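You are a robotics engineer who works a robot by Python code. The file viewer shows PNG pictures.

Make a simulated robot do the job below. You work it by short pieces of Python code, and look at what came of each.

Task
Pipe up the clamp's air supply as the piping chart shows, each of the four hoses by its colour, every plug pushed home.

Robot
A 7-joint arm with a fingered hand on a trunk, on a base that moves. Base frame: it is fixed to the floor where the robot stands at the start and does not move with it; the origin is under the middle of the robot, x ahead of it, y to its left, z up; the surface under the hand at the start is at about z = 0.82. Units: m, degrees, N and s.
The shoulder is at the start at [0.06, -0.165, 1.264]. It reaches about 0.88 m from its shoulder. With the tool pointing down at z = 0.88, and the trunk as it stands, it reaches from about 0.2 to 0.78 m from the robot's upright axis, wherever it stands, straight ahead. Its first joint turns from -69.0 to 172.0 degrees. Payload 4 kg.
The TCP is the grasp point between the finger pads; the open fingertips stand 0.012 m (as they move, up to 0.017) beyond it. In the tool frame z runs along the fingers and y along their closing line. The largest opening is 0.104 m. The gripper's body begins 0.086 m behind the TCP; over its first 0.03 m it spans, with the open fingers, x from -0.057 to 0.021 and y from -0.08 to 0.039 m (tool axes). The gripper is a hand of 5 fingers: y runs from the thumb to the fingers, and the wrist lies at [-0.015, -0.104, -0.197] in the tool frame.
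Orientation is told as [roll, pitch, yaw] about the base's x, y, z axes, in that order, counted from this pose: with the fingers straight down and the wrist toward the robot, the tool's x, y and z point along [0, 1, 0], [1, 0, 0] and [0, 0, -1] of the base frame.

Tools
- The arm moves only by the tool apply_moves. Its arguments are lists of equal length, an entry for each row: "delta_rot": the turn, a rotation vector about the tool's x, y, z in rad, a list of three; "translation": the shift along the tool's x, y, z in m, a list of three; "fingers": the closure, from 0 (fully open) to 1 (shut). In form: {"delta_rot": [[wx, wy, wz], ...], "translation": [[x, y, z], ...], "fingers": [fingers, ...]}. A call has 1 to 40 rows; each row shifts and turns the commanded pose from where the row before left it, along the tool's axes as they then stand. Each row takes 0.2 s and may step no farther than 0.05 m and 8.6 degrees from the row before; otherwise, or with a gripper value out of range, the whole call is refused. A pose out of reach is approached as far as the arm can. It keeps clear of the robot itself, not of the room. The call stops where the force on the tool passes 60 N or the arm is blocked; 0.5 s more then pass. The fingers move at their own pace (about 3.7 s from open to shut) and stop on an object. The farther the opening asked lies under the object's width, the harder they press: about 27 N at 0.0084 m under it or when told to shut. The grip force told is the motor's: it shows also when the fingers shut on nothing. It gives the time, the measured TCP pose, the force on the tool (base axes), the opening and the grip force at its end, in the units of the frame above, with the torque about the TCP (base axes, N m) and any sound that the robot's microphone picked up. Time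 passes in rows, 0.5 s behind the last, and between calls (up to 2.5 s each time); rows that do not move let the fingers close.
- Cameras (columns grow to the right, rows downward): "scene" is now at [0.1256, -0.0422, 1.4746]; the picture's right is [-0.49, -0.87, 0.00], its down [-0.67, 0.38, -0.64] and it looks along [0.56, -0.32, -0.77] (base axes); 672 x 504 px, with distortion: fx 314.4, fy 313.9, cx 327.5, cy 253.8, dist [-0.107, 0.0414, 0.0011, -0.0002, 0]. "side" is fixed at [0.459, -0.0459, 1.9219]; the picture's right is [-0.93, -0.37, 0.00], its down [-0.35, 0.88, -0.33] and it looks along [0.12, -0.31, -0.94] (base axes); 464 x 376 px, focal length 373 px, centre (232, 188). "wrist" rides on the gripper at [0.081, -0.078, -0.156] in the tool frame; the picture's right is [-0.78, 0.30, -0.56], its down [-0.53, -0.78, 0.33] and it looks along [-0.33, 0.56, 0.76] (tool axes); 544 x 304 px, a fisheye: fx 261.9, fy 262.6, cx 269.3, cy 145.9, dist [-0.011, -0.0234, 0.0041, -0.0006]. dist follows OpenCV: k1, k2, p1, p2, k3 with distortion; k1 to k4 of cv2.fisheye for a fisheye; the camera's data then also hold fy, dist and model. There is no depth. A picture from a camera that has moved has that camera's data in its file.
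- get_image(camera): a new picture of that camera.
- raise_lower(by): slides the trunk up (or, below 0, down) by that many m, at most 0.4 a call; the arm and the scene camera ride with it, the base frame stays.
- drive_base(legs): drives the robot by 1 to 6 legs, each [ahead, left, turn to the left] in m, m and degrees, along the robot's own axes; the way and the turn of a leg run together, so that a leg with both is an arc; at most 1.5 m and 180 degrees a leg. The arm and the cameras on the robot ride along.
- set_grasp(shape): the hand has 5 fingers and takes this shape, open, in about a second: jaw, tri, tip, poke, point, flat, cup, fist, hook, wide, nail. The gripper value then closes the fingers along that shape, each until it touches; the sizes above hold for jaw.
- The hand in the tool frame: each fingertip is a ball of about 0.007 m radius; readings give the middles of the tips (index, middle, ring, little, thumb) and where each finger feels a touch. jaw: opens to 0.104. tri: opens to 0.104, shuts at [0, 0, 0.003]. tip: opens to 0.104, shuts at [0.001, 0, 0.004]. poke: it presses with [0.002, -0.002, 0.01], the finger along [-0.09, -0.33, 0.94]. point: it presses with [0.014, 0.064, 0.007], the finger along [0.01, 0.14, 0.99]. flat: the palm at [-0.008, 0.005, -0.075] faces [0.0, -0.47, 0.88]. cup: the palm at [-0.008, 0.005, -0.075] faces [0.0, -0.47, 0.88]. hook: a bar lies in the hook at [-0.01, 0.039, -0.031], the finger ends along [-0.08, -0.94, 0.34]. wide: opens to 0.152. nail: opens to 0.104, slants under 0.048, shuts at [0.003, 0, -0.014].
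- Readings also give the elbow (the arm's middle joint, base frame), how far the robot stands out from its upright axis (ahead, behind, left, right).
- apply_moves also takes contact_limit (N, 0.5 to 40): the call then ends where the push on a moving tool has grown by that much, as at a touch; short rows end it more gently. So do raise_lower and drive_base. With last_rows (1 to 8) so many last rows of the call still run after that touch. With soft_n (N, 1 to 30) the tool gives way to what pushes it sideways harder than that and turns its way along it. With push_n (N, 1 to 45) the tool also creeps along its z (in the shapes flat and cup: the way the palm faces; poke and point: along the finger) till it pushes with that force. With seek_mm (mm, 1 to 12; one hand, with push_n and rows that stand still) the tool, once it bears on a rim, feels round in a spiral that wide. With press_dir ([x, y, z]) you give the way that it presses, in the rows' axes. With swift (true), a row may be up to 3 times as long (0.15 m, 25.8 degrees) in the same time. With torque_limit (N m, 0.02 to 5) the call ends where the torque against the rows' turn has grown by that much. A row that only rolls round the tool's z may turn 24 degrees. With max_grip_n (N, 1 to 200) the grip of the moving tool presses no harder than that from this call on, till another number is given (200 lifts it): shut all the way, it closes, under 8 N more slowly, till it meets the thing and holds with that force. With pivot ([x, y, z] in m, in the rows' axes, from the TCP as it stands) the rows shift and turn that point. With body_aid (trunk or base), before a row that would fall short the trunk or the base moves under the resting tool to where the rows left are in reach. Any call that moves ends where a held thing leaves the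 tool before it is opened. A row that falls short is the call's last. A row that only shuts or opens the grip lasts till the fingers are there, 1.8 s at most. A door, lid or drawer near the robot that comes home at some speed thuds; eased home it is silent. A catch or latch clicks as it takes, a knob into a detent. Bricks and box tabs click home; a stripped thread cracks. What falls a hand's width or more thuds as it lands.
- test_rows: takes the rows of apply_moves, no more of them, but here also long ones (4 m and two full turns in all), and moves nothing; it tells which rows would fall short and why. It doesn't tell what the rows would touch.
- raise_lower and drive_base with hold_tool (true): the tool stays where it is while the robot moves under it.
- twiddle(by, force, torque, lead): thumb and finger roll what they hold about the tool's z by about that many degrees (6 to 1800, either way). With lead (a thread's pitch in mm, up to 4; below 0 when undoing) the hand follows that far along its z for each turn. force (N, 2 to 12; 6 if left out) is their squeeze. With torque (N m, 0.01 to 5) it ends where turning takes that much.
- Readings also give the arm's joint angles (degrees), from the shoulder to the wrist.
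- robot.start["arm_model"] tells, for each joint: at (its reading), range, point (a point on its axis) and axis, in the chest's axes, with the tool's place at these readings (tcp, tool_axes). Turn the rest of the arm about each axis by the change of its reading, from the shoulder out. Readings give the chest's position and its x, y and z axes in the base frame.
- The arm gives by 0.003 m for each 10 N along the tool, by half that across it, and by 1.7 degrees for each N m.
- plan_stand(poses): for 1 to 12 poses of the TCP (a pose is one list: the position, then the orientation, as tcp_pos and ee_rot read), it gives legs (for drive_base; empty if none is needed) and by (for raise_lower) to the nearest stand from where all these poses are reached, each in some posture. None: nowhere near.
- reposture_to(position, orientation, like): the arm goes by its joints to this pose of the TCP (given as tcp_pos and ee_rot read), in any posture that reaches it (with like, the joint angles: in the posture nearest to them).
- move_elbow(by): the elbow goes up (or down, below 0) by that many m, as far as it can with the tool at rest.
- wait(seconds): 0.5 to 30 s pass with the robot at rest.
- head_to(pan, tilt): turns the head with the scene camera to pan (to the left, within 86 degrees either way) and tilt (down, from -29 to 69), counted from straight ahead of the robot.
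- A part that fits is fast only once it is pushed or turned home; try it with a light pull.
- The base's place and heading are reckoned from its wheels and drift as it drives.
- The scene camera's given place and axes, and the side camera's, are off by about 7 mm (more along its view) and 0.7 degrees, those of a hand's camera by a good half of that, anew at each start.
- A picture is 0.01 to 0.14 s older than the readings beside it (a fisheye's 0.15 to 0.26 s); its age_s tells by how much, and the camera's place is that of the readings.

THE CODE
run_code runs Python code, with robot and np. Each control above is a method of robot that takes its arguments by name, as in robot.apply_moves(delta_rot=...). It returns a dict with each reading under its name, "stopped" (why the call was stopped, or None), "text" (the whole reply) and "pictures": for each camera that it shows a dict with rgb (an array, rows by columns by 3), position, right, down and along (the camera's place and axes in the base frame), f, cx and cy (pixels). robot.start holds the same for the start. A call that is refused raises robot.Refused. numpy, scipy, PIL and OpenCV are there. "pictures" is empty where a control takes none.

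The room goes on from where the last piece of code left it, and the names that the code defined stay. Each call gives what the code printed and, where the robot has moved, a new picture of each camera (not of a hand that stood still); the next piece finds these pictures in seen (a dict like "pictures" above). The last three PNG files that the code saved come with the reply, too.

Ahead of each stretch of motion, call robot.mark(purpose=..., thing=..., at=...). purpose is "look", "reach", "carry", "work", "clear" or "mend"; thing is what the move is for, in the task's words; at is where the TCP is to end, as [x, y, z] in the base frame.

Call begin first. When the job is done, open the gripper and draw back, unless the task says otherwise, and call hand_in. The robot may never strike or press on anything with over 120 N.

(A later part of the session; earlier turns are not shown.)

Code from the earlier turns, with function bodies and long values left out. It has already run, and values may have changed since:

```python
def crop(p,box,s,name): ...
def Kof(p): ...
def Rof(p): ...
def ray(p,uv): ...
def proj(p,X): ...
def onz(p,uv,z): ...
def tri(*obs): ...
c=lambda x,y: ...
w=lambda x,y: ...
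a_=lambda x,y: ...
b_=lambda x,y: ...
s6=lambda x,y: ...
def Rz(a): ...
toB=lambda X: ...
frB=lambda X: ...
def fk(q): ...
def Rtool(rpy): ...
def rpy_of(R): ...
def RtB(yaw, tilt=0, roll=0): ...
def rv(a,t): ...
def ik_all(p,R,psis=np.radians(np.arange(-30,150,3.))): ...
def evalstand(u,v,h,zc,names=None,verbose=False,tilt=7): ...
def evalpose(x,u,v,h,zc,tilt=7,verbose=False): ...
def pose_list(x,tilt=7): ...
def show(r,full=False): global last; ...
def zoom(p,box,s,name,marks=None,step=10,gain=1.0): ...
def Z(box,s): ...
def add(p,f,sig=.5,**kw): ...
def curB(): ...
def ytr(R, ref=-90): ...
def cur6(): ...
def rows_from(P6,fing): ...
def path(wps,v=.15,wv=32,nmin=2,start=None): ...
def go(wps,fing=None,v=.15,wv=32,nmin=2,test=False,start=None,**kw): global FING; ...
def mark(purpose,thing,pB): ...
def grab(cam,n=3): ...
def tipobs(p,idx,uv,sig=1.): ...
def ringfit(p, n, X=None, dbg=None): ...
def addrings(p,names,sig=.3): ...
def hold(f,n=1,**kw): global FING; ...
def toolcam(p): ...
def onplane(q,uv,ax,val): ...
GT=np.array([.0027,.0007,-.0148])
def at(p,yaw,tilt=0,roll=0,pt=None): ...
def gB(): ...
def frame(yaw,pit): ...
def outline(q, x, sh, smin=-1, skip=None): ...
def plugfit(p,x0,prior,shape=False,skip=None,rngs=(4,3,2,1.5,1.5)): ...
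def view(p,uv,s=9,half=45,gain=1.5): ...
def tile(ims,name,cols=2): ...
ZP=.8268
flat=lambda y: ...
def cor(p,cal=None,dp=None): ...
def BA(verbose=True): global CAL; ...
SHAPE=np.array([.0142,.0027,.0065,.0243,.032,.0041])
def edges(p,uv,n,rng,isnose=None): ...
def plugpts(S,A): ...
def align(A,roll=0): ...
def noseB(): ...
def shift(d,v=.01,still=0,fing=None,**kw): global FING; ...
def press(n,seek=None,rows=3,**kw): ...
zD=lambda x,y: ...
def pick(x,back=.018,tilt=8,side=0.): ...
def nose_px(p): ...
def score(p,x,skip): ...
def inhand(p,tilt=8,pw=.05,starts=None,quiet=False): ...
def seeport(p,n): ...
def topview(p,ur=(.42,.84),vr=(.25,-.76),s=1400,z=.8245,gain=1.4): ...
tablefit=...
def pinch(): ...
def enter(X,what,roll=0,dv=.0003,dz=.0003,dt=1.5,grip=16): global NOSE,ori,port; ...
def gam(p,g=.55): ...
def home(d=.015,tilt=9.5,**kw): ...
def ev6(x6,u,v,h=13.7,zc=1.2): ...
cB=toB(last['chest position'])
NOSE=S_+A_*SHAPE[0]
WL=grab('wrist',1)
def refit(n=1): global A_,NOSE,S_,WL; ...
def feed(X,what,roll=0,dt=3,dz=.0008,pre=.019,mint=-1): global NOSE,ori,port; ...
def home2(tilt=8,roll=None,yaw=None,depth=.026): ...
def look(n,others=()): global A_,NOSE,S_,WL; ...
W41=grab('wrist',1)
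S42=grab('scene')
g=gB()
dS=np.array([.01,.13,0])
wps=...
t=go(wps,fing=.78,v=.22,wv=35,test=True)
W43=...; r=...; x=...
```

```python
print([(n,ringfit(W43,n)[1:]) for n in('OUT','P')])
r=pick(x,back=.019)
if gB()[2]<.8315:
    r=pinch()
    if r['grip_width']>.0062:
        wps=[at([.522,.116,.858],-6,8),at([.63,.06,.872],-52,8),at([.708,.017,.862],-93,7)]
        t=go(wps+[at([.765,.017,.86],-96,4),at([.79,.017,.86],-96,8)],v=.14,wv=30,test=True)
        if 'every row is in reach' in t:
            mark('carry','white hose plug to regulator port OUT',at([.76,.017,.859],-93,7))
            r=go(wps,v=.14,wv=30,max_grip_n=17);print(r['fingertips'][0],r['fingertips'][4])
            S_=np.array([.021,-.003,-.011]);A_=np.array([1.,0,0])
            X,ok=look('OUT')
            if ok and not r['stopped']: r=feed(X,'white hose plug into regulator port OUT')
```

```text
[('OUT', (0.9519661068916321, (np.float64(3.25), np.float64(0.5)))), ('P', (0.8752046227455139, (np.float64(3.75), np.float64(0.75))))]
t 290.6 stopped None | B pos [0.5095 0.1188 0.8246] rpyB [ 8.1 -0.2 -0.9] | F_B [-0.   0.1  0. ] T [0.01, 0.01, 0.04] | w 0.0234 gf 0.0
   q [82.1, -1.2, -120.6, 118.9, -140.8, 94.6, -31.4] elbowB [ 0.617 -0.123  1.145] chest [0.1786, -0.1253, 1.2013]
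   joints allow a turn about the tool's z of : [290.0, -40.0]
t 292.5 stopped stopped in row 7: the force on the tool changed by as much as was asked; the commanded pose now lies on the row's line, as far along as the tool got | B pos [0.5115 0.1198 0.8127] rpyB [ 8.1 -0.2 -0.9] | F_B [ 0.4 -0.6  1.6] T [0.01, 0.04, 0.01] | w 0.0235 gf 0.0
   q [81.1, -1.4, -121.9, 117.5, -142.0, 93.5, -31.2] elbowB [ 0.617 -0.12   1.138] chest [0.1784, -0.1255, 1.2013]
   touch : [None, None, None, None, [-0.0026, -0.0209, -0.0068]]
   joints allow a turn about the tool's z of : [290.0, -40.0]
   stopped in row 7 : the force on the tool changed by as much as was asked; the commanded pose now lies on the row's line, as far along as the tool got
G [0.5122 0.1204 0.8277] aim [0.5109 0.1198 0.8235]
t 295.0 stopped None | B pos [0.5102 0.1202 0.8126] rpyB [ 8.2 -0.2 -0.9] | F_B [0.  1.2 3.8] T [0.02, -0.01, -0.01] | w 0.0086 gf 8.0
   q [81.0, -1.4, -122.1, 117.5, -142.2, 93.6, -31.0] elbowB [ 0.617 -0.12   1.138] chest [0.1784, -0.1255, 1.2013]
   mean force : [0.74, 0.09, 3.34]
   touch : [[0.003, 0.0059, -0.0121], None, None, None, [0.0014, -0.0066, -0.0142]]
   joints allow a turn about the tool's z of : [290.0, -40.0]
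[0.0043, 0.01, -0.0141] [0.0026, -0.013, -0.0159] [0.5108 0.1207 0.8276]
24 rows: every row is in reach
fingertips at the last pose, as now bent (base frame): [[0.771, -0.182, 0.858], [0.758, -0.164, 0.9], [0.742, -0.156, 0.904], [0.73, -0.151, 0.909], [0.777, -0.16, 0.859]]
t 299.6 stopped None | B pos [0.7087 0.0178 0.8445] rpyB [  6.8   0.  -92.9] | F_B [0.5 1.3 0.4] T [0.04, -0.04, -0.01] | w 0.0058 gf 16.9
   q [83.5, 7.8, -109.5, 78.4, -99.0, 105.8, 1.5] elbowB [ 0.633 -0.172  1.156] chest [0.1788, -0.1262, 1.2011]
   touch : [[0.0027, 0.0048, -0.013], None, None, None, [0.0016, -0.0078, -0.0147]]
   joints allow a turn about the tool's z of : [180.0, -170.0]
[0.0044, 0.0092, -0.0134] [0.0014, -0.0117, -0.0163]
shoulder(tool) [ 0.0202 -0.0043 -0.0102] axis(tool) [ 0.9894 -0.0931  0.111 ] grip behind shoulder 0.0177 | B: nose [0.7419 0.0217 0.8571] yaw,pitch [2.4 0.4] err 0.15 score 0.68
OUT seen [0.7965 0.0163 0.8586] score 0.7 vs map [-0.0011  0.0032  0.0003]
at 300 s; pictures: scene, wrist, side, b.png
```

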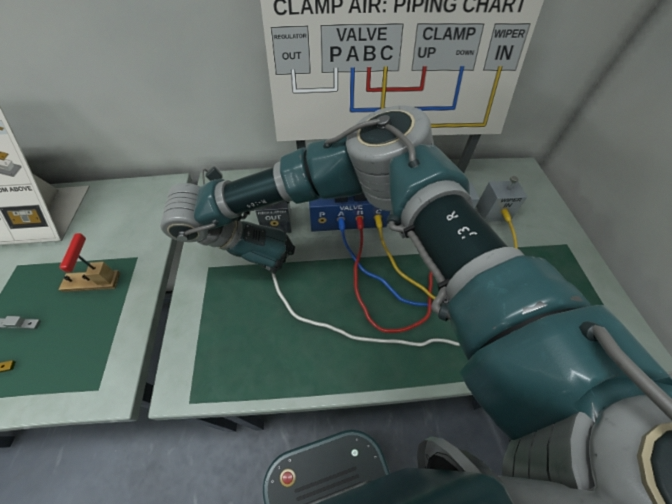

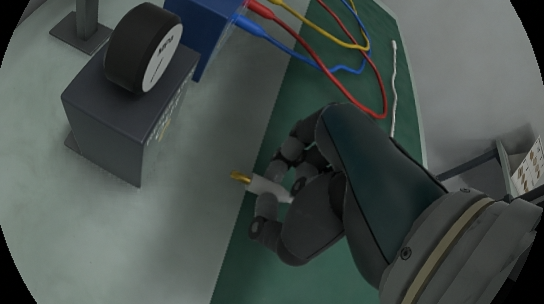

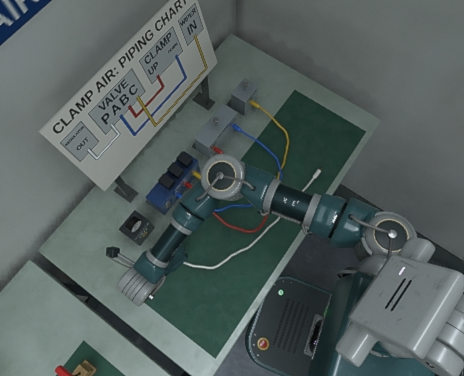

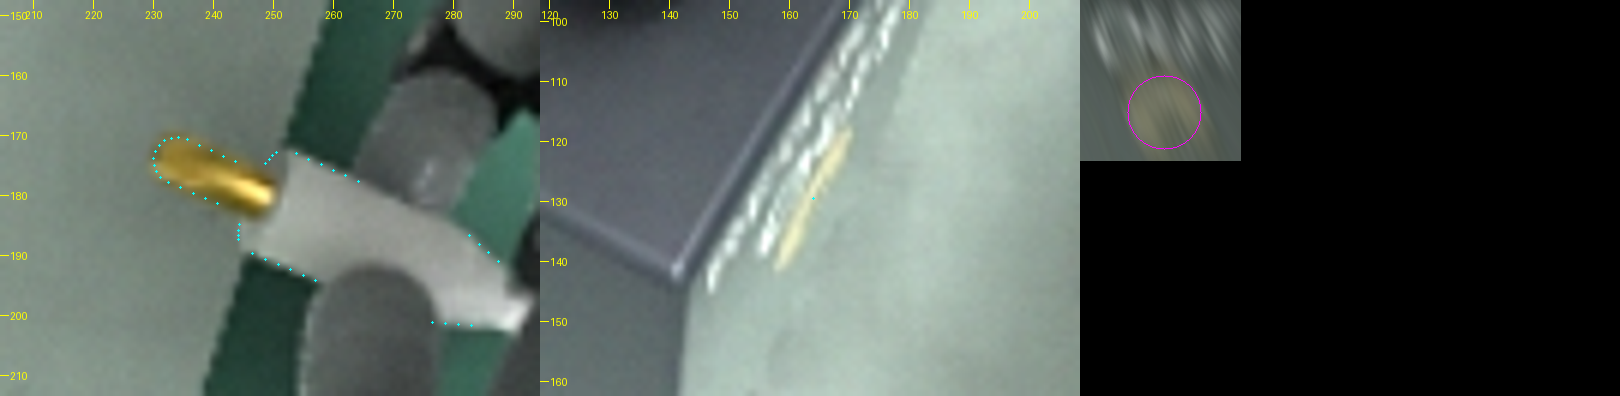

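```python
PW=.12
def refit(n=1):
    global WL,S_,A_,NOSE
    WL=grab('wrist',n);m=(WL['tips'][0]+WL['tips'][4])/2;b=float((S_-m)@A_);y=np.degrees(A_[1])
    S_,A_,im=inhand(WL,tilt=np.degrees(A_[2]),pw=PW,starts=[(b,y),(b,y+5)]);NOSE=S_+A_*SHAPE[0];return im
refit();PW=.02
r=feed(X,'white hose plug into regulator port OUT',dt=1.5,dz=.0005)
```

```text
shoulder(tool) [ 0.0201 -0.0042 -0.01  ] axis(tool) [ 0.9888 -0.0889  0.1197] grip behind shoulder 0.0176 | B: nose [0.7419 0.0216 0.8568] yaw,pitch [ 2.2 -0.1] err 0.24 score 0.69
ori [-95.1   8.4   0. ]
t 301.0 stopped None | B pos [0.7447 0.0132 0.8457] rpyB [  8.3   0.1 -95. ] | F_B [ 0.7 -0.1 -0.7] T [0.02, -0.03, 0.02] | w 0.0058 gf 17.3
   q [83.8, 7.1, -109.8, 71.3, -100.0, 104.9, -2.4] elbowB [ 0.63  -0.166  1.159] chest [0.179, -0.1263, 1.2011]
   touch : [[0.0025, 0.0055, -0.0128], None, None, None, [0.0014, -0.0081, -0.0139]]
   joints allow a turn about the tool's z of : [190.0, -160.0]
shoulder(tool) [ 0.02   -0.003  -0.0107] axis(tool) [ 0.9874 -0.1057  0.1178] grip behind shoulder 0.0173 | B: nose [0.7773 0.0148 0.8596] yaw,pitch [1.1 1.5] err 0.24 score 0.55
nose-port [-0.0192 -0.0015  0.0005]
t 304.1 stopped stopped in row 9: the force on the tool changed by as much as was asked; the commanded pose now lies on the row's line, as far along as the tool got | B pos [0.7693 0.0147 0.8446] rpyB [  8.4   0.1 -95. ] | F_B [ 3.  -0.4 -1.1] T [-0.02, 0.04, 0.06] | w 0.006 gf 16.5
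   q [83.7, 5.4, -110.2, 64.9, -100.8, 103.8, -7.2] elbowB [ 0.629 -0.159  1.156] chest [0.1801, -0.1268, 1.2008]
   touch : [[0.0033, 0.0057, -0.013], None, None, None, [0.0031, -0.0082, -0.0141]]
   joints allow a turn about the tool's z of : [190.0, -160.0]
   stopped in row 9 : the force on the tool changed by as much as was asked; the commanded pose now lies on the row's line, as far along as the tool got
nose-port [ 0.0053  0.     -0.0005] [0.0044, 0.0092, -0.0134] [0.0032, -0.013, -0.0148]
at 304 s; pictures: scene, wrist, side, a.png
```

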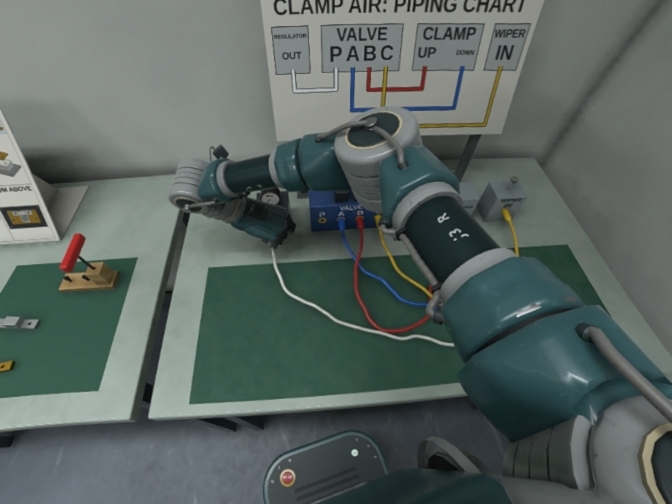

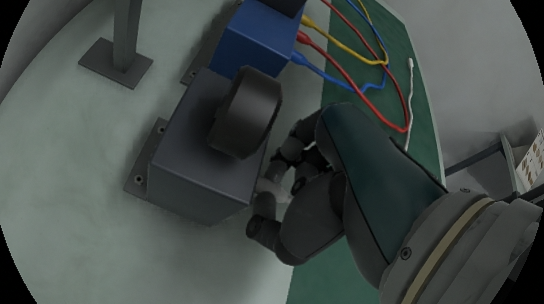

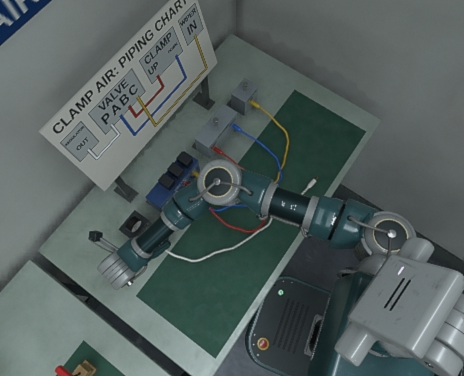

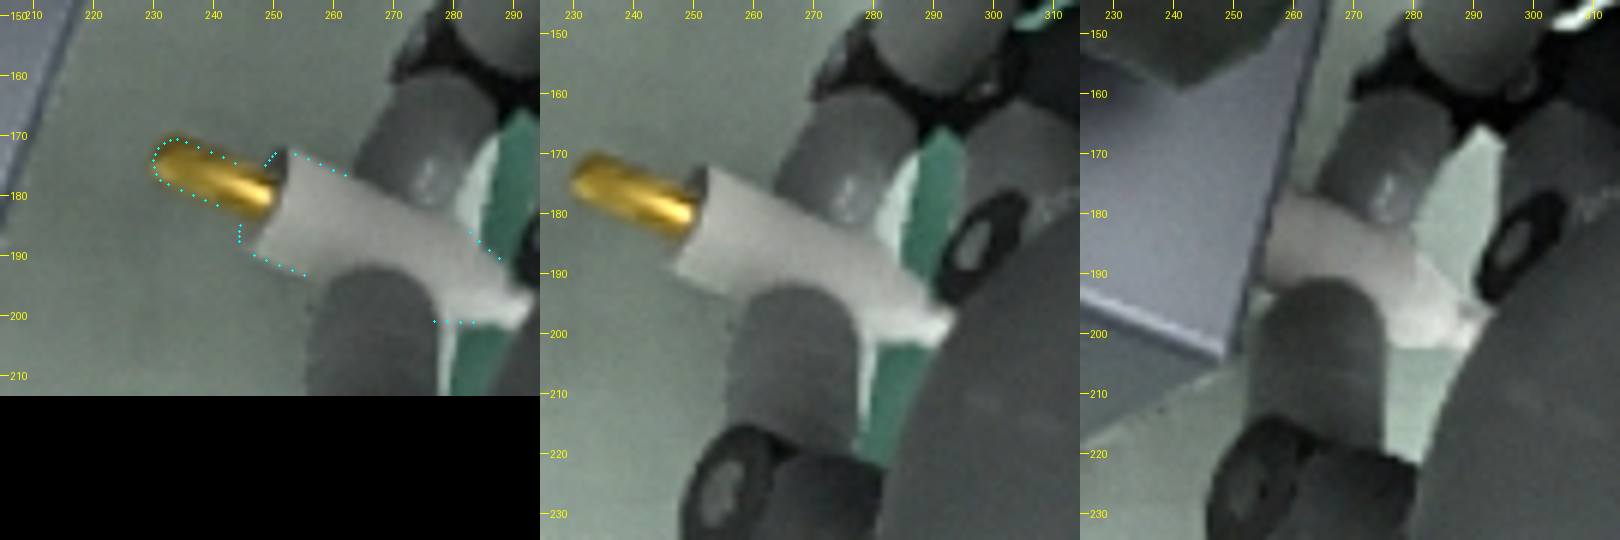

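```python
r=home2(9,depth=.0265)
if 'heard' in r: r=shift([-.012,0,0],v=.02,still=3)
D44=grab('side');topview(D44,(.40,.70),(-.14,-.52),3200,z=ZP,gain=1.5).save('a.png')
```

```text
side corr [0.     0.0005 0.0011] rest 0.02117676586833187
t 306.3 stopped None | B pos [0.7829 0.0153 0.8475] rpyB [  8.9  -0.4 -95.1] | F_B [-16.6  -5.7   1.9] T [0.0, -0.22, -0.03] | w 0.0062 gf 16.8
   q [83.4, 3.6, -110.8, 59.6, -101.3, 103.3, -10.5] elbowB [ 0.627 -0.148  1.151] chest [0.1757, -0.1277, 1.2021]
   touch : [[0.0028, 0.0054, -0.0129], None, None, None, [-0.0008, -0.0055, -0.0148]]
   joints allow a turn about the tool's z of : [190.0, -160.0]
   heard : snap
nose-port [0.0189 0.0007 0.0026] [0.0026, 0.0105, -0.0126] [-0.001, -0.0106, -0.0155]
t 308.2 stopped None | B pos [0.7787 0.0147 0.8466] rpyB [  9.2  -0.4 -94.9] | F_B [ 5.6 -1.2 -1.1] T [0.04, 0.07, 0.04] | w 0.0062 gf 16.9
   q [83.8, 4.6, -110.6, 62.7, -101.3, 103.7, -8.5] elbowB [ 0.628 -0.154  1.158] chest [0.1806, -0.1281, 1.2019]
   mean force : [4.46, -2.95, -0.41]
   touch : [[0.0033, 0.0047, -0.0132], None, None, None, [0.0032, -0.007, -0.0134]]
   joints allow a turn about the tool's z of : [190.0, -160.0]
   nose-port [0.0145 0.0002 0.0019] tips [0.004, 0.0095, -0.0135] [0.0026, -0.012, -0.0157]
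at 308 s; pictures: scene, wrist, side, a.png
```

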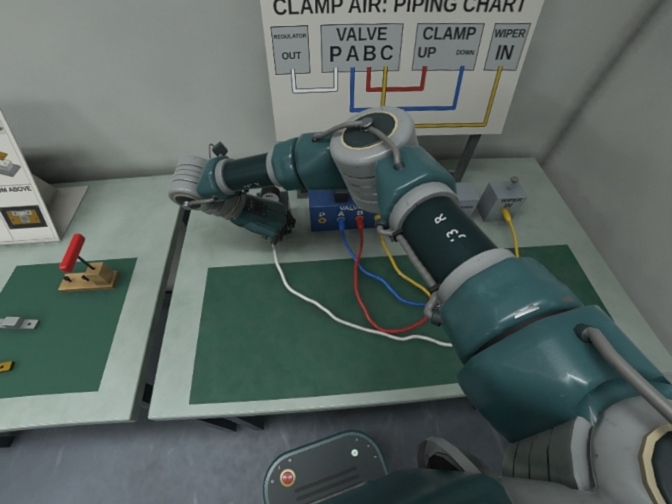

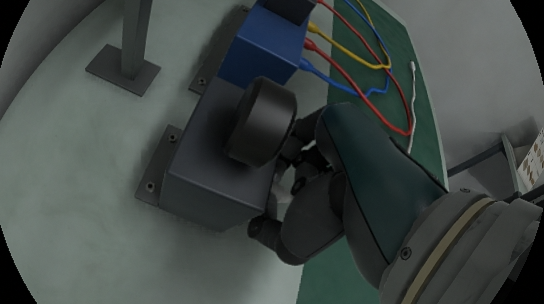

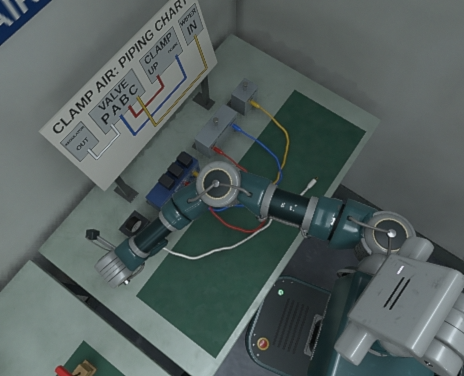

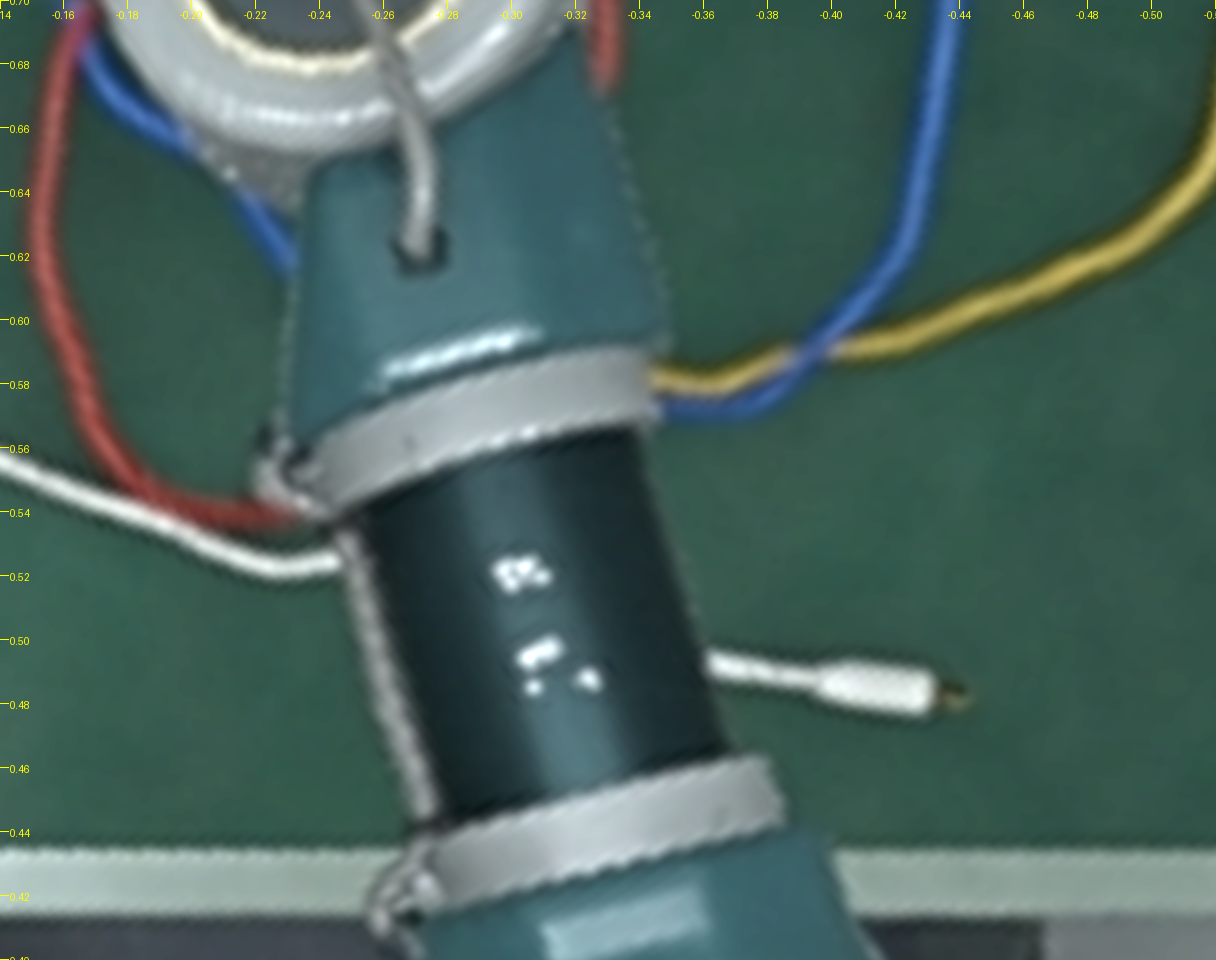

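```python
g=gB()
wps=[at(g+[-.008,0,.02],-95,9),at([.735,-.02,.92],-102,8),at([.55,-.32,.92],-162,8),at([.488,-.407,.87],-187,8)]
t=go(wps+[at([.488,-.408,.826],-188,8)],fing=.78,v=.22,wv=35,test=True)
if 'every row is in reach' in t:
    mark('clear','white hose plug in regulator port OUT',wps[1])
    r=hold(.78,1)
    mark('reach','white hose, right plug',at([.488,-.408,.827],-187,8))
    r=go(wps,v=.22,wv=35)
    W45=grab('wrist');S45=grab('scene')
    x,im=tablefit(W45,(.486,-.427),-97)
    tile([im,zoom(S45,(245,190,395,260),5,None,gain=1.5)],'a.png');topview(S45).save('b.png')
```

```text
22 rows: every row is in reach
fingertips at the last pose, as now bent (base frame): [[0.365, -0.508, 0.825], [0.383, -0.496, 0.868], [0.39, -0.48, 0.873], [0.397, -0.469, 0.876], [0.385, -0.515, 0.827]]
t 310.1 stopped None | B pos [0.7785 0.0152 0.8482] rpyB [  9.1  -0.4 -94.9] | F_B [ 0.7  0.6 -0.1] T [0.0, 0.01, -0.03] | w 0.0234 gf 0.1
   q [83.7, 4.5, -110.6, 62.4, -101.3, 103.7, -8.7] elbowB [ 0.63  -0.152  1.157] chest [0.1803, -0.1262, 1.2009]
   mean force : [1.14, -0.63, 0.11]
   joints allow a turn about the tool's z of : [190.0, -160.0]
t 315.2 stopped None | B pos [ 0.485  -0.4044  0.8538] rpyB [  8.1  -0.1 172.9] | F_B [ 0.3 -0.2  0.3] T [-0.04, -0.01, -0.02] | w 0.0229 gf 0.1
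   q [83.6, 93.7, -114.0, 120.5, -82.6, 93.9, 49.5] elbowB [ 0.373 -0.558  1.192] chest [0.1759, -0.1301, 1.2012]
   joints allow a turn about the tool's z of : [150.0, -100.0]
shoulder [ 0.4886 -0.426   0.8268] dir -97.4 err 0.15 score 0.74
at 315 s; pictures: scene, wrist, side, a.png, b.png
```

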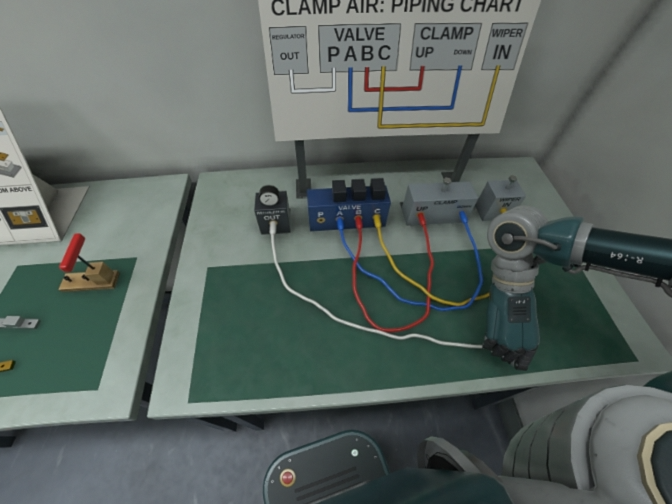

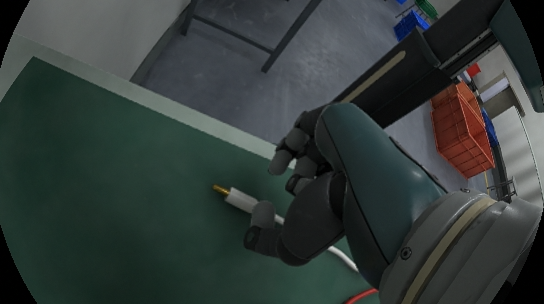

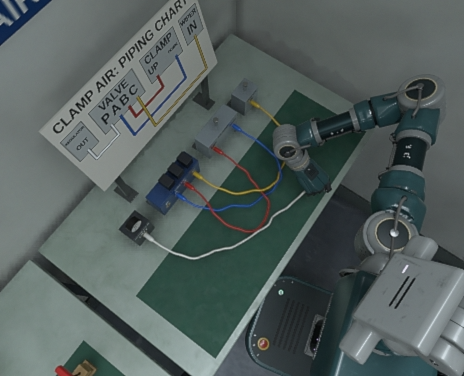

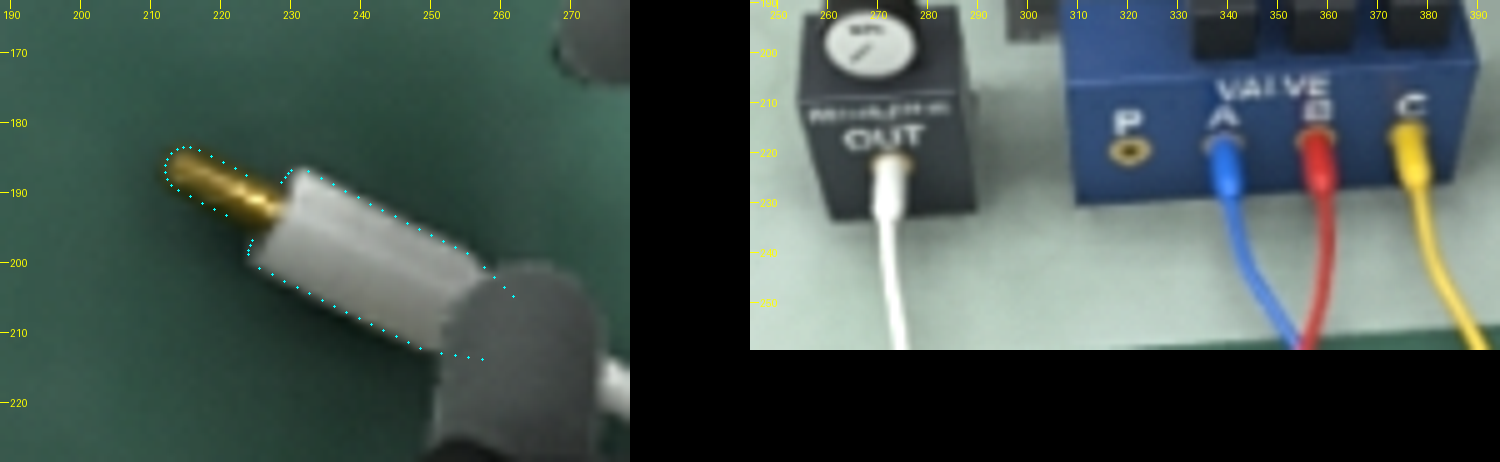

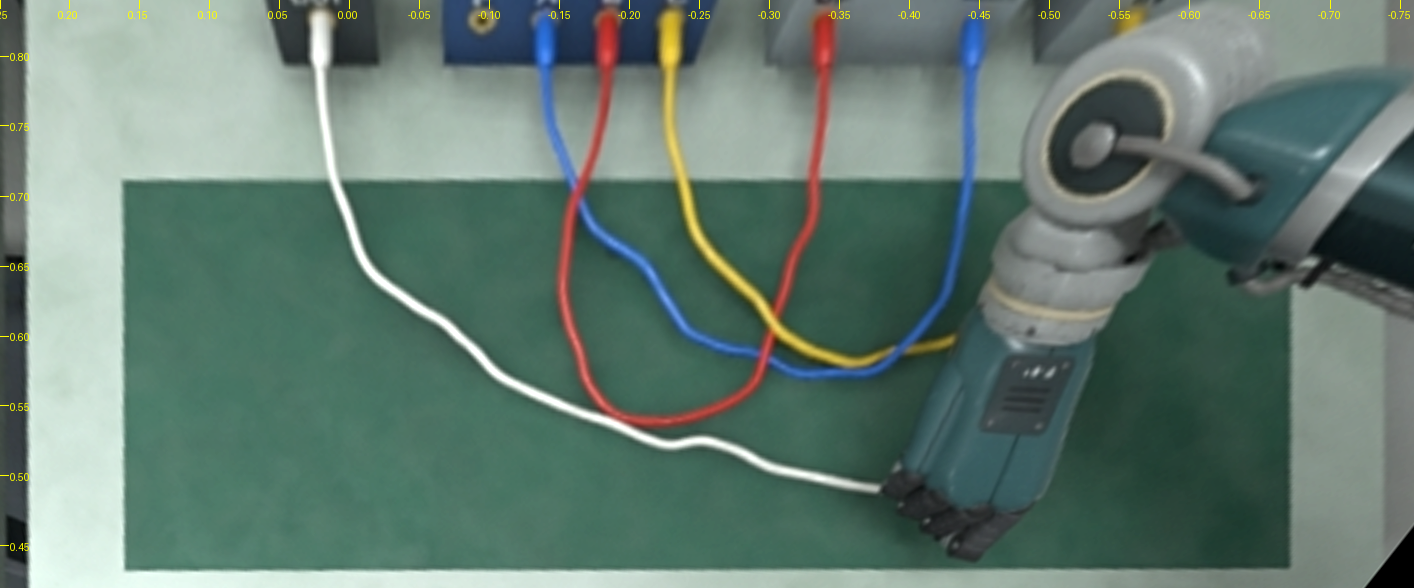

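```python
r=pick(x,back=.019)
if gB()[2]<.8315:
    r=pinch()
    if r['grip_width']>.0062:
        wps=[at([.499,-.398,.86],-183,8),at([.58,-.30,.93],-145,8,-2),at([.68,-.13,.92],-103,7,-9),at([.708,-.093,.863],-91,7,-13)]
        t=go(wps+[at([.765,-.093,.86],-93,3,-13),at([.79,-.093,.86],-93,8,-13)],v=.16,wv=32,test=True)
        if 'every row is in reach' in t:
            mark('carry','white hose plug to valve port P',at([.76,-.093,.859],-91,7,-13))
            r=go(wps,v=.15,wv=30,max_grip_n=17);print(r['fingertips'][0],r['fingertips'][4])
            S_=np.array([.021,-.003,-.011]);A_=np.array([1.,0,0])
            X,ok=look('P')
```

```text
t 316.4 stopped None | B pos [ 0.4907 -0.4066  0.8247] rpyB [  8.1  -0.1 172.9] | F_B [ 1.2  0.3 -0.7] T [-0.01, 0.01, 0.0] | w 0.0229 gf 0.0
   q [80.6, 90.3, -115.9, 116.7, -83.7, 89.1, 48.1] elbowB [ 0.395 -0.555  1.192] chest [0.1761, -0.1302, 1.2012]
   joints allow a turn about the tool's z of : [150.0, -120.0]
t 318.2 stopped stopped in row 6: the force on the tool changed by as much as was asked; the commanded pose now lies on the row's line, as far along as the tool got | B pos [ 0.4908 -0.4059  0.8123] rpyB [  7.6  -0.3 172.4] | F_B [ 0.1  0.5 -0.3] T [-0.02, -0.01, -0.01] | w 0.0229 gf 0.0
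   q [79.3, 89.2, -116.4, 115.3, -83.4, 86.9, 47.5] elbowB [ 0.397 -0.55   1.188] chest [0.1761, -0.1301, 1.2012]
   joints allow a turn about the tool's z of : [120.0, -120.0]
   stopped in row 6 : the force on the tool changed by as much as was asked; the commanded pose now lies on the row's line, as far along as the tool got
G [ 0.4901 -0.4065  0.8273] aim [ 0.4895 -0.407   0.8235]
t 320.7 stopped None | B pos [ 0.4893 -0.4058  0.8131] rpyB [  7.4   0.1 172.4] | F_B [-0.2  0.9  3.9] T [-0.01, 0.03, -0.02] | w 0.0082 gf 7.7
   q [79.0, 89.5, -116.4, 115.5, -83.8, 86.4, 47.4] elbowB [ 0.4   -0.55   1.186] chest [0.176, -0.1296, 1.2013]
   mean force : [0.57, 0.64, 2.97]
   touch : [[0.0028, 0.0069, -0.0123], None, None, None, [0.002, -0.0071, -0.0149]]
   joints allow a turn about the tool's z of : [120.0, -120.0]
[0.0043, 0.0096, -0.0138] [0.0027, -0.0132, -0.0162] [ 0.4885 -0.4065  0.8281]
27 rows: every row is in reach
fingertips at the last pose, as now bent (base frame): [[0.744, -0.29, 0.858], [0.733, -0.264, 0.896], [0.717, -0.256, 0.9], [0.706, -0.251, 0.903], [0.75, -0.268, 0.855]]
t 326.3 stopped None | B pos [ 0.7088 -0.0963  0.8445] rpyB [  6.9 -13.3 -91.1] | F_B [-0.1  1.  -0.6] T [0.02, 0.01, 0.01] | w 0.0066 gf 17.3
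   q [92.2, 13.0, -127.6, 88.6, -93.3, 103.3, 1.8] elbowB [ 0.639 -0.204  1.204] chest [0.1787, -0.1274, 1.202]
   touch : [[0.0031, 0.0049, -0.0131], None, None, None, [0.0026, -0.0086, -0.0148]]
   joints allow a turn about the tool's z of : [190.0, -160.0]
[0.004, 0.0092, -0.0143] [0.0032, -0.0124, -0.0162]
shoulder(tool) [ 0.0224 -0.0016 -0.0106] axis(tool) [ 0.9865 -0.05    0.1561] grip behind shoulder 0.019 | B: nose [ 0.744  -0.0917  0.8563] yaw,pitch [ 1.2 -2.7] err 0.33 score 0.61
P seen [ 0.7969 -0.0927  0.8586] score 0.72 vs map [-0.0007  0.002   0.0003]
at 327 s; pictures: scene, wrist, side, b.png
```

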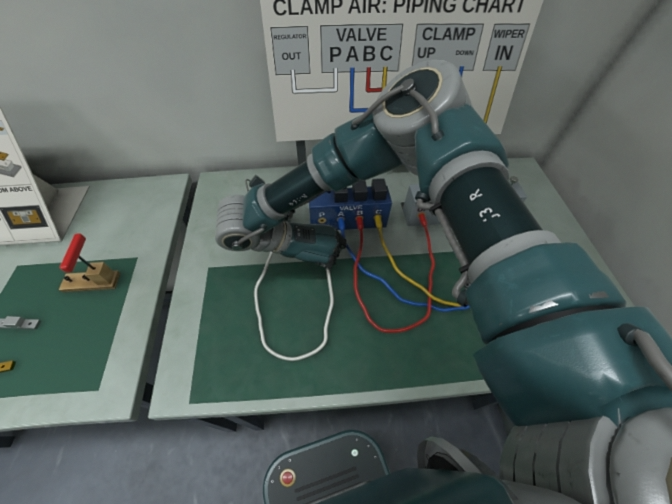

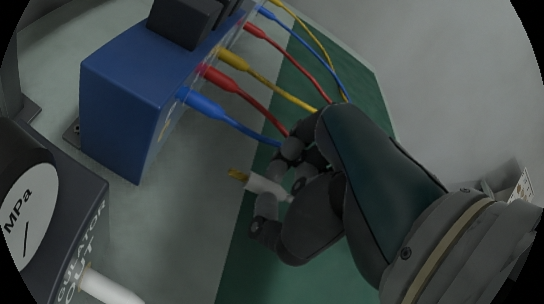

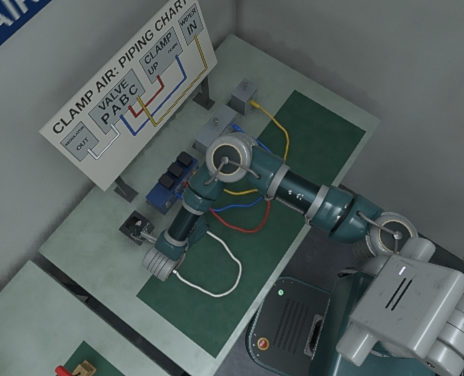

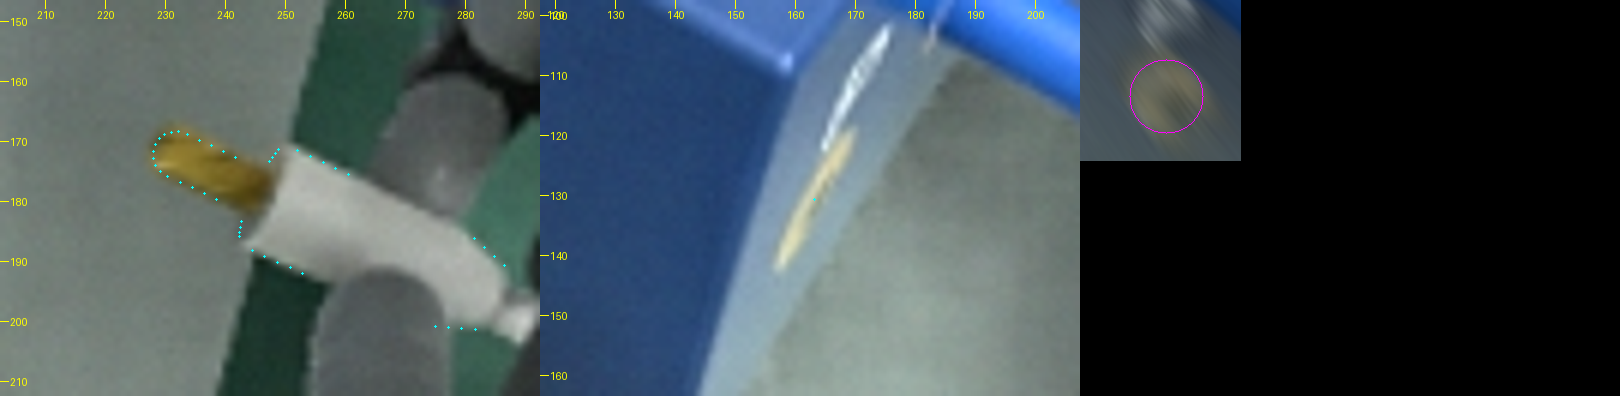

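```python
A_=np.array([.991,-.06,.115]);PW=.012;refit()
r=feed(X,'white hose plug into valve port P',roll=-13,dt=1,dz=.0005)
```

```text
shoulder(tool) [ 0.0228 -0.002  -0.0114] axis(tool) [ 0.9906 -0.0737  0.1156] grip behind shoulder 0.0192 | B: nose [ 0.7443 -0.0907  0.8575] yaw,pitch [ 3.1 -0.7] err 0.21 score 0.63
ori [-94.3   8.6 -13. ]
t 328.7 stopped None | B pos [ 0.7409 -0.097   0.8459] rpyB [  8.6 -12.8 -93.9] | F_B [-0.5 -0.4 -0.4] T [0.03, -0.02, 0.0] | w 0.0059 gf 17.9
   q [91.7, 12.3, -127.4, 81.5, -93.7, 102.8, -1.5] elbowB [ 0.639 -0.2    1.198] chest [0.1798, -0.1269, 1.2017]
   touch : [[0.003, 0.0052, -0.0127], None, None, None, [0.0035, -0.008, -0.0139]]
   joints allow a turn about the tool's z of : [190.0, -150.0]
shoulder(tool) [ 0.0232 -0.0011 -0.0106] axis(tool) [0.9933 0.0057 0.1155] grip behind shoulder 0.0194 | B: nose [ 0.7766 -0.0952  0.8597] yaw,pitch [-3.8  2. ] err 0.21 score 0.58
nose-port [-0.0203 -0.0024  0.0006]
t 331.3 stopped stopped in row 9: the force on the tool changed by as much as was asked; the commanded pose now lies on the row's line, as far along as the tool got | B pos [ 0.765  -0.094   0.8455] rpyB [  8.9 -13.2 -94.6] | F_B [-0.3 -1.6  0.2] T [0.01, -0.03, -0.04] | w 0.0059 gf 16.5
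   q [90.8, 10.7, -127.6, 74.8, -94.3, 102.7, -5.8] elbowB [ 0.637 -0.193  1.195] chest [0.1796, -0.127, 1.2017]
   touch : [[0.0033, 0.0043, -0.0131], None, None, None, [0.0036, -0.0078, -0.0144]]
   joints allow a turn about the tool's z of : [190.0, -150.0]
   stopped in row 9 : the force on the tool changed by as much as was asked; the commanded pose now lies on the row's line, as far along as the tool got
nose-port [0.0038 0.0003 0.0004] [0.004, 0.0092, -0.0143] [0.0031, -0.0123, -0.0144]
at 331 s; pictures: scene, wrist, side, a.png
```

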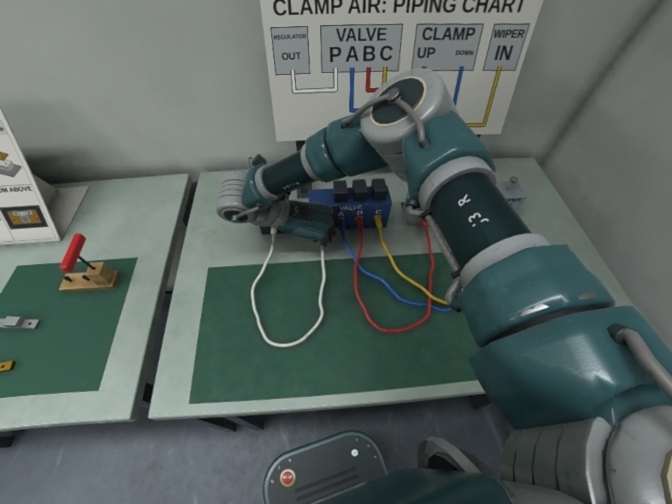

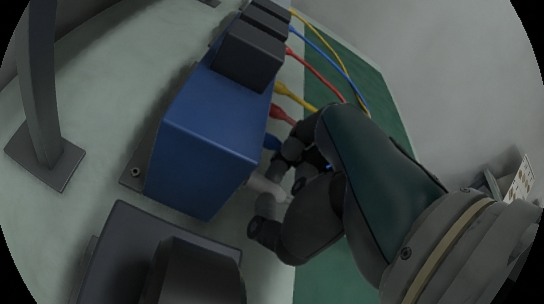

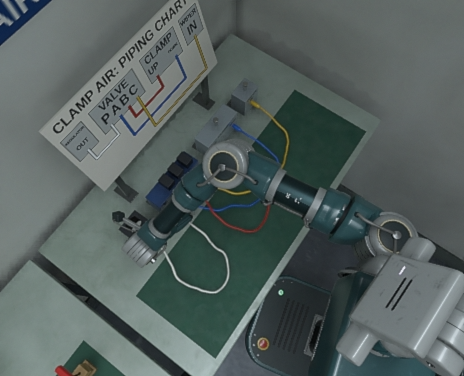

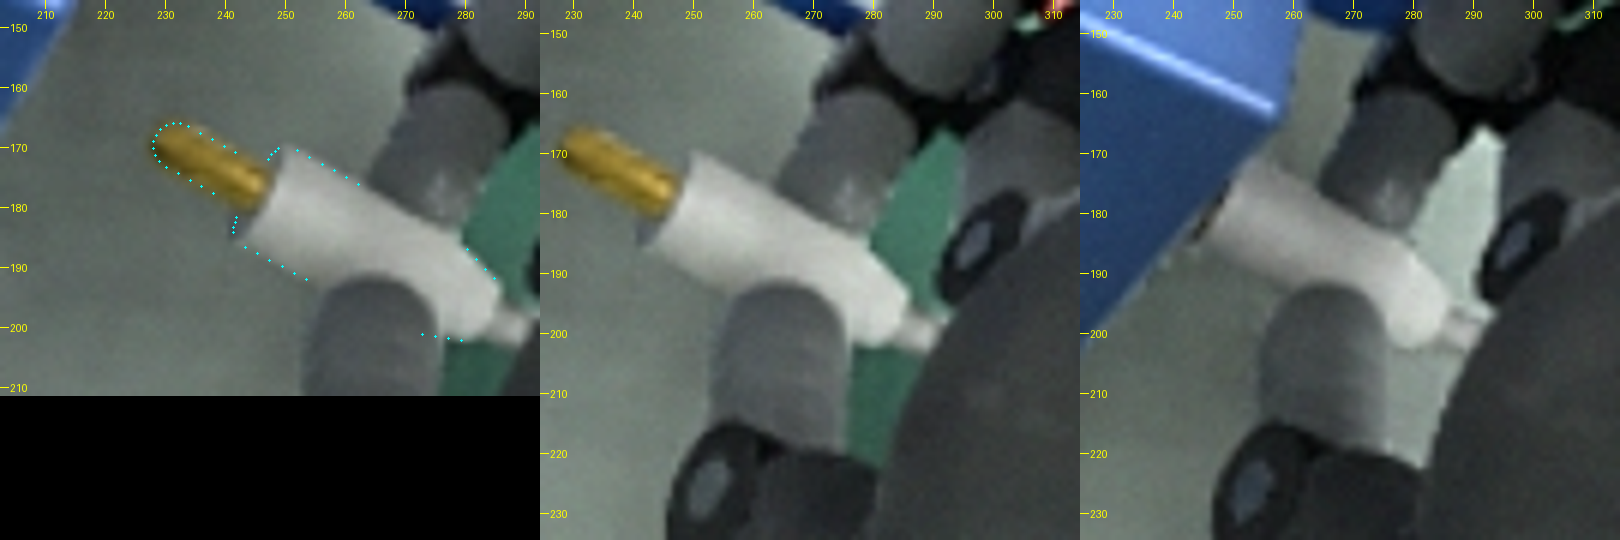

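```python
r=home2(9,yaw=-92,depth=.0255)
if 'heard' in r: r=shift([-.012,0,0],v=.02,still=3)
```

```text
side corr [ 0.     -0.0027  0.0012] rest 0.021710091409705843
t 333.9 stopped None | B pos [ 0.7811 -0.0971  0.8463] rpyB [  8.9 -12.8 -92. ] | F_B [-17.1   0.5   2.7] T [-0.04, -0.24, 0.07] | w 0.006 gf 17.0
   q [90.8, 10.7, -128.3, 72.9, -96.2, 101.0, -9.9] elbowB [ 0.637 -0.193  1.195] chest [0.1758, -0.1275, 1.2018]
   touch : [[0.0031, 0.0047, -0.0127], None, None, None, [0.0008, -0.0066, -0.0152]]
   joints allow a turn about the tool's z of : [190.0, -150.0]
   heard : snap
nose-port [ 0.0198 -0.0013  0.0012] [0.004, 0.0092, -0.0143] [-0.0006, -0.0123, -0.0151]
t 335.8 stopped None | B pos [ 0.7765 -0.0964  0.8472] rpyB [  9.  -12.8 -91.9] | F_B [3.9 0.6 0.4] T [0.02, 0.06, 0.05] | w 0.007 gf 16.9
   q [91.3, 11.2, -128.1, 75.2, -96.2, 101.4, -8.1] elbowB [ 0.638 -0.195  1.198] chest [0.1794, -0.1271, 1.2023]
   mean force : [4.62, -0.38, 1.04]
   touch : [[0.0029, 0.0058, -0.0135], None, None, None, [0.0029, -0.0081, -0.0137]]
   joints allow a turn about the tool's z of : [190.0, -150.0]
   nose-port [ 0.0152 -0.0005  0.0022] tips [0.004, 0.0092, -0.0143] [0.0031, -0.0131, -0.0153]
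at 336 s; pictures: scene, wrist, side
```

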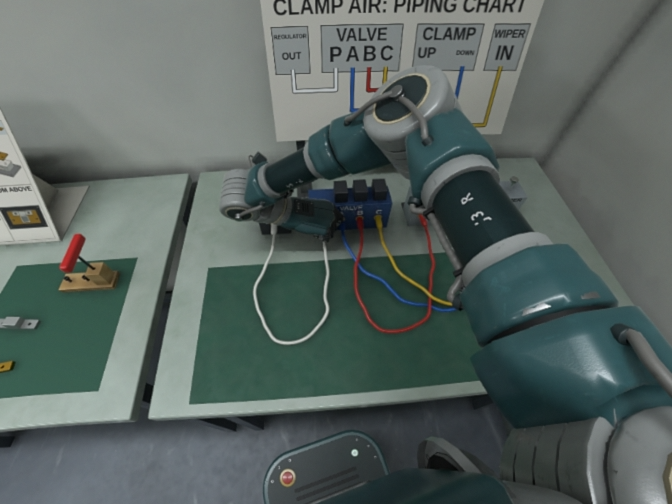

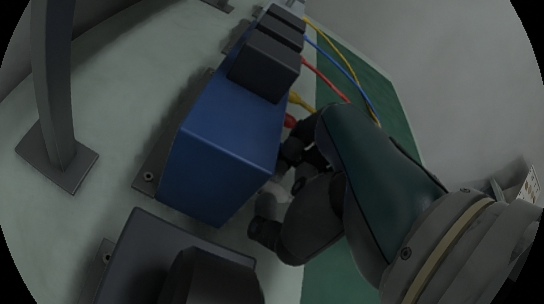

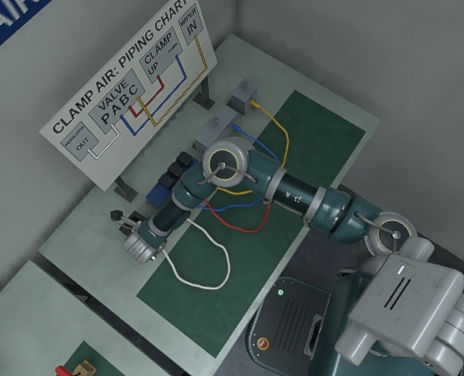

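```python
g=gB()
wps=[at(g+[-.008,.004,.02],-92,9,-12),at([.73,-.09,.93],-80,9,-4),at([.60,-.12,.975],-38,10,0)]
P6=path(wps,.18,32);f=[.78 if (q[:3]+RtB(*q[3:])@GT)[2]<.91 else 0. for q in P6[:-1]]
t=robot.test_rows(**rows_from(P6,f));print(t['text'])
if 'every row is in reach' in t:
    mark('clear','white hose plug in valve port P',wps[-1])
    r=hold(.78,1)
    r=robot.apply_moves(**rows_from(P6,f));show(r);FING=0.
    WF=grab('wrist');SF=grab('scene');DF=grab('side',6)
    zoom(WF,(20,0,460,170),3.2,'a.png',gain=1.4,step=50);zoom(DF,(110,70,310,300),5,'b.png',gain=1.5,step=50)
```

```text
would fall short: row 14 (row 14: joint 4 at its end (1 is at the shoulder); short by 0.006 m and 2.0 degrees; the last pose is in reach with the trunk moved by 0.05 m; with body_aid the robot looks for a place from which the rows are in reach)
fingertips at the last pose, as now bent (base frame): [[0.559, -0.266, 0.973], [0.536, -0.268, 1.015], [0.521, -0.278, 1.019], [0.511, -0.285, 1.022], [0.544, -0.249, 0.974]]
at 336 s; pictures: scene, wrist, side
```

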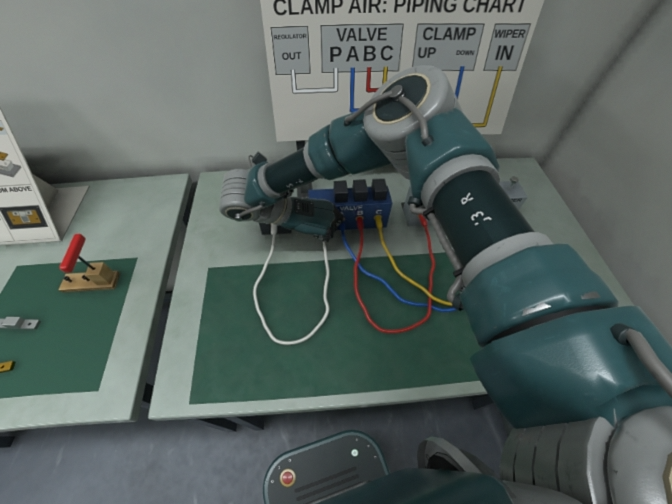

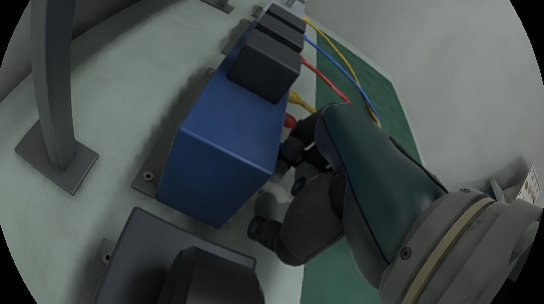

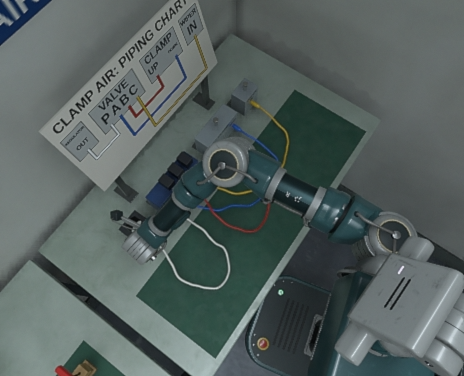

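```python
wps=[at(g+[-.008,.004,.02],-92,9,-12),at([.73,-.08,.93],-80,9,-5),at([.615,-.04,.965],-42,10,-3)]
P6=path(wps,.18,32);f=[.78 if (q[:3]+RtB(*q[3:])@GT)[2]<.91 else 0. for q in P6[:-1]]
t=robot.test_rows(**rows_from(P6,f));print(t['text'])
if 'every row is in reach' in t:
    mark('clear','white hose plug in valve port P',wps[-1])
    r=hold(.78,1)
    r=robot.apply_moves(**rows_from(P6,f));show(r);FING=0.
    r=robot.wait(seconds=1.0);show(r)
    WF=grab('wrist');SF=grab('scene');DF=grab('side',6)
    zoom(WF,(80,0,440,150),4,'a.png',gain=1.4,step=50);zoom(DF,(110,70,310,300),5,'b.png',gain=1.5,step=50)
```

```text
every row is in reach
fingertips at the last pose, as now bent (base frame): [[0.592, -0.192, 0.964], [0.568, -0.191, 1.004], [0.553, -0.2, 1.008], [0.542, -0.206, 1.011], [0.579, -0.174, 0.963]]
t 338.1 stopped None | B pos [ 0.7773 -0.0974  0.8459] rpyB [  8.9 -12.8 -92. ] | F_B [-0.9 -0.2  0.2] T [0.0, -0.03, 0.04] | w 0.0238 gf 0.1
   q [91.3, 11.2, -128.1, 74.9, -96.2, 101.4, -8.3] elbowB [ 0.638 -0.195  1.198] chest [0.1785, -0.1279, 1.2024]
   mean force : [0.54, 0.38, 0.22]
   joints allow a turn about the tool's z of : [190.0, -150.0]
t 341.2 stopped None | B pos [ 0.6134 -0.0396  0.9486] rpyB [  9.6  -3.1 -42.2] | F_B [-0.2  1.   0. ] T [-0.02, 0.04, 0.02] | w 0.0936 gf 0.0
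   q [109.0, 18.6, -121.4, 131.6, -110.2, 97.1, -8.6] elbowB [ 0.62  -0.24   1.298] chest [0.1786, -0.1276, 1.2025]
   joints allow a turn about the tool's z of : [220.0, -50.0]
t 342.7 stopped None | B pos [ 0.6135 -0.0397  0.9487] rpyB [  9.6  -3.1 -42.2] | F_B [-0.4  0.1 -1.1] T [0.01, -0.04, 0.01] | w 0.0936 gf 0.1
   q [109.0, 18.6, -121.4, 131.5, -110.1, 97.2, -8.7] elbowB [ 0.62  -0.24   1.298] chest [0.1786, -0.1276, 1.2025]
   mean force : [0.3, 0.05, 0.06]
at 350 s; pictures: scene, wrist, side, a.png, b.png
```

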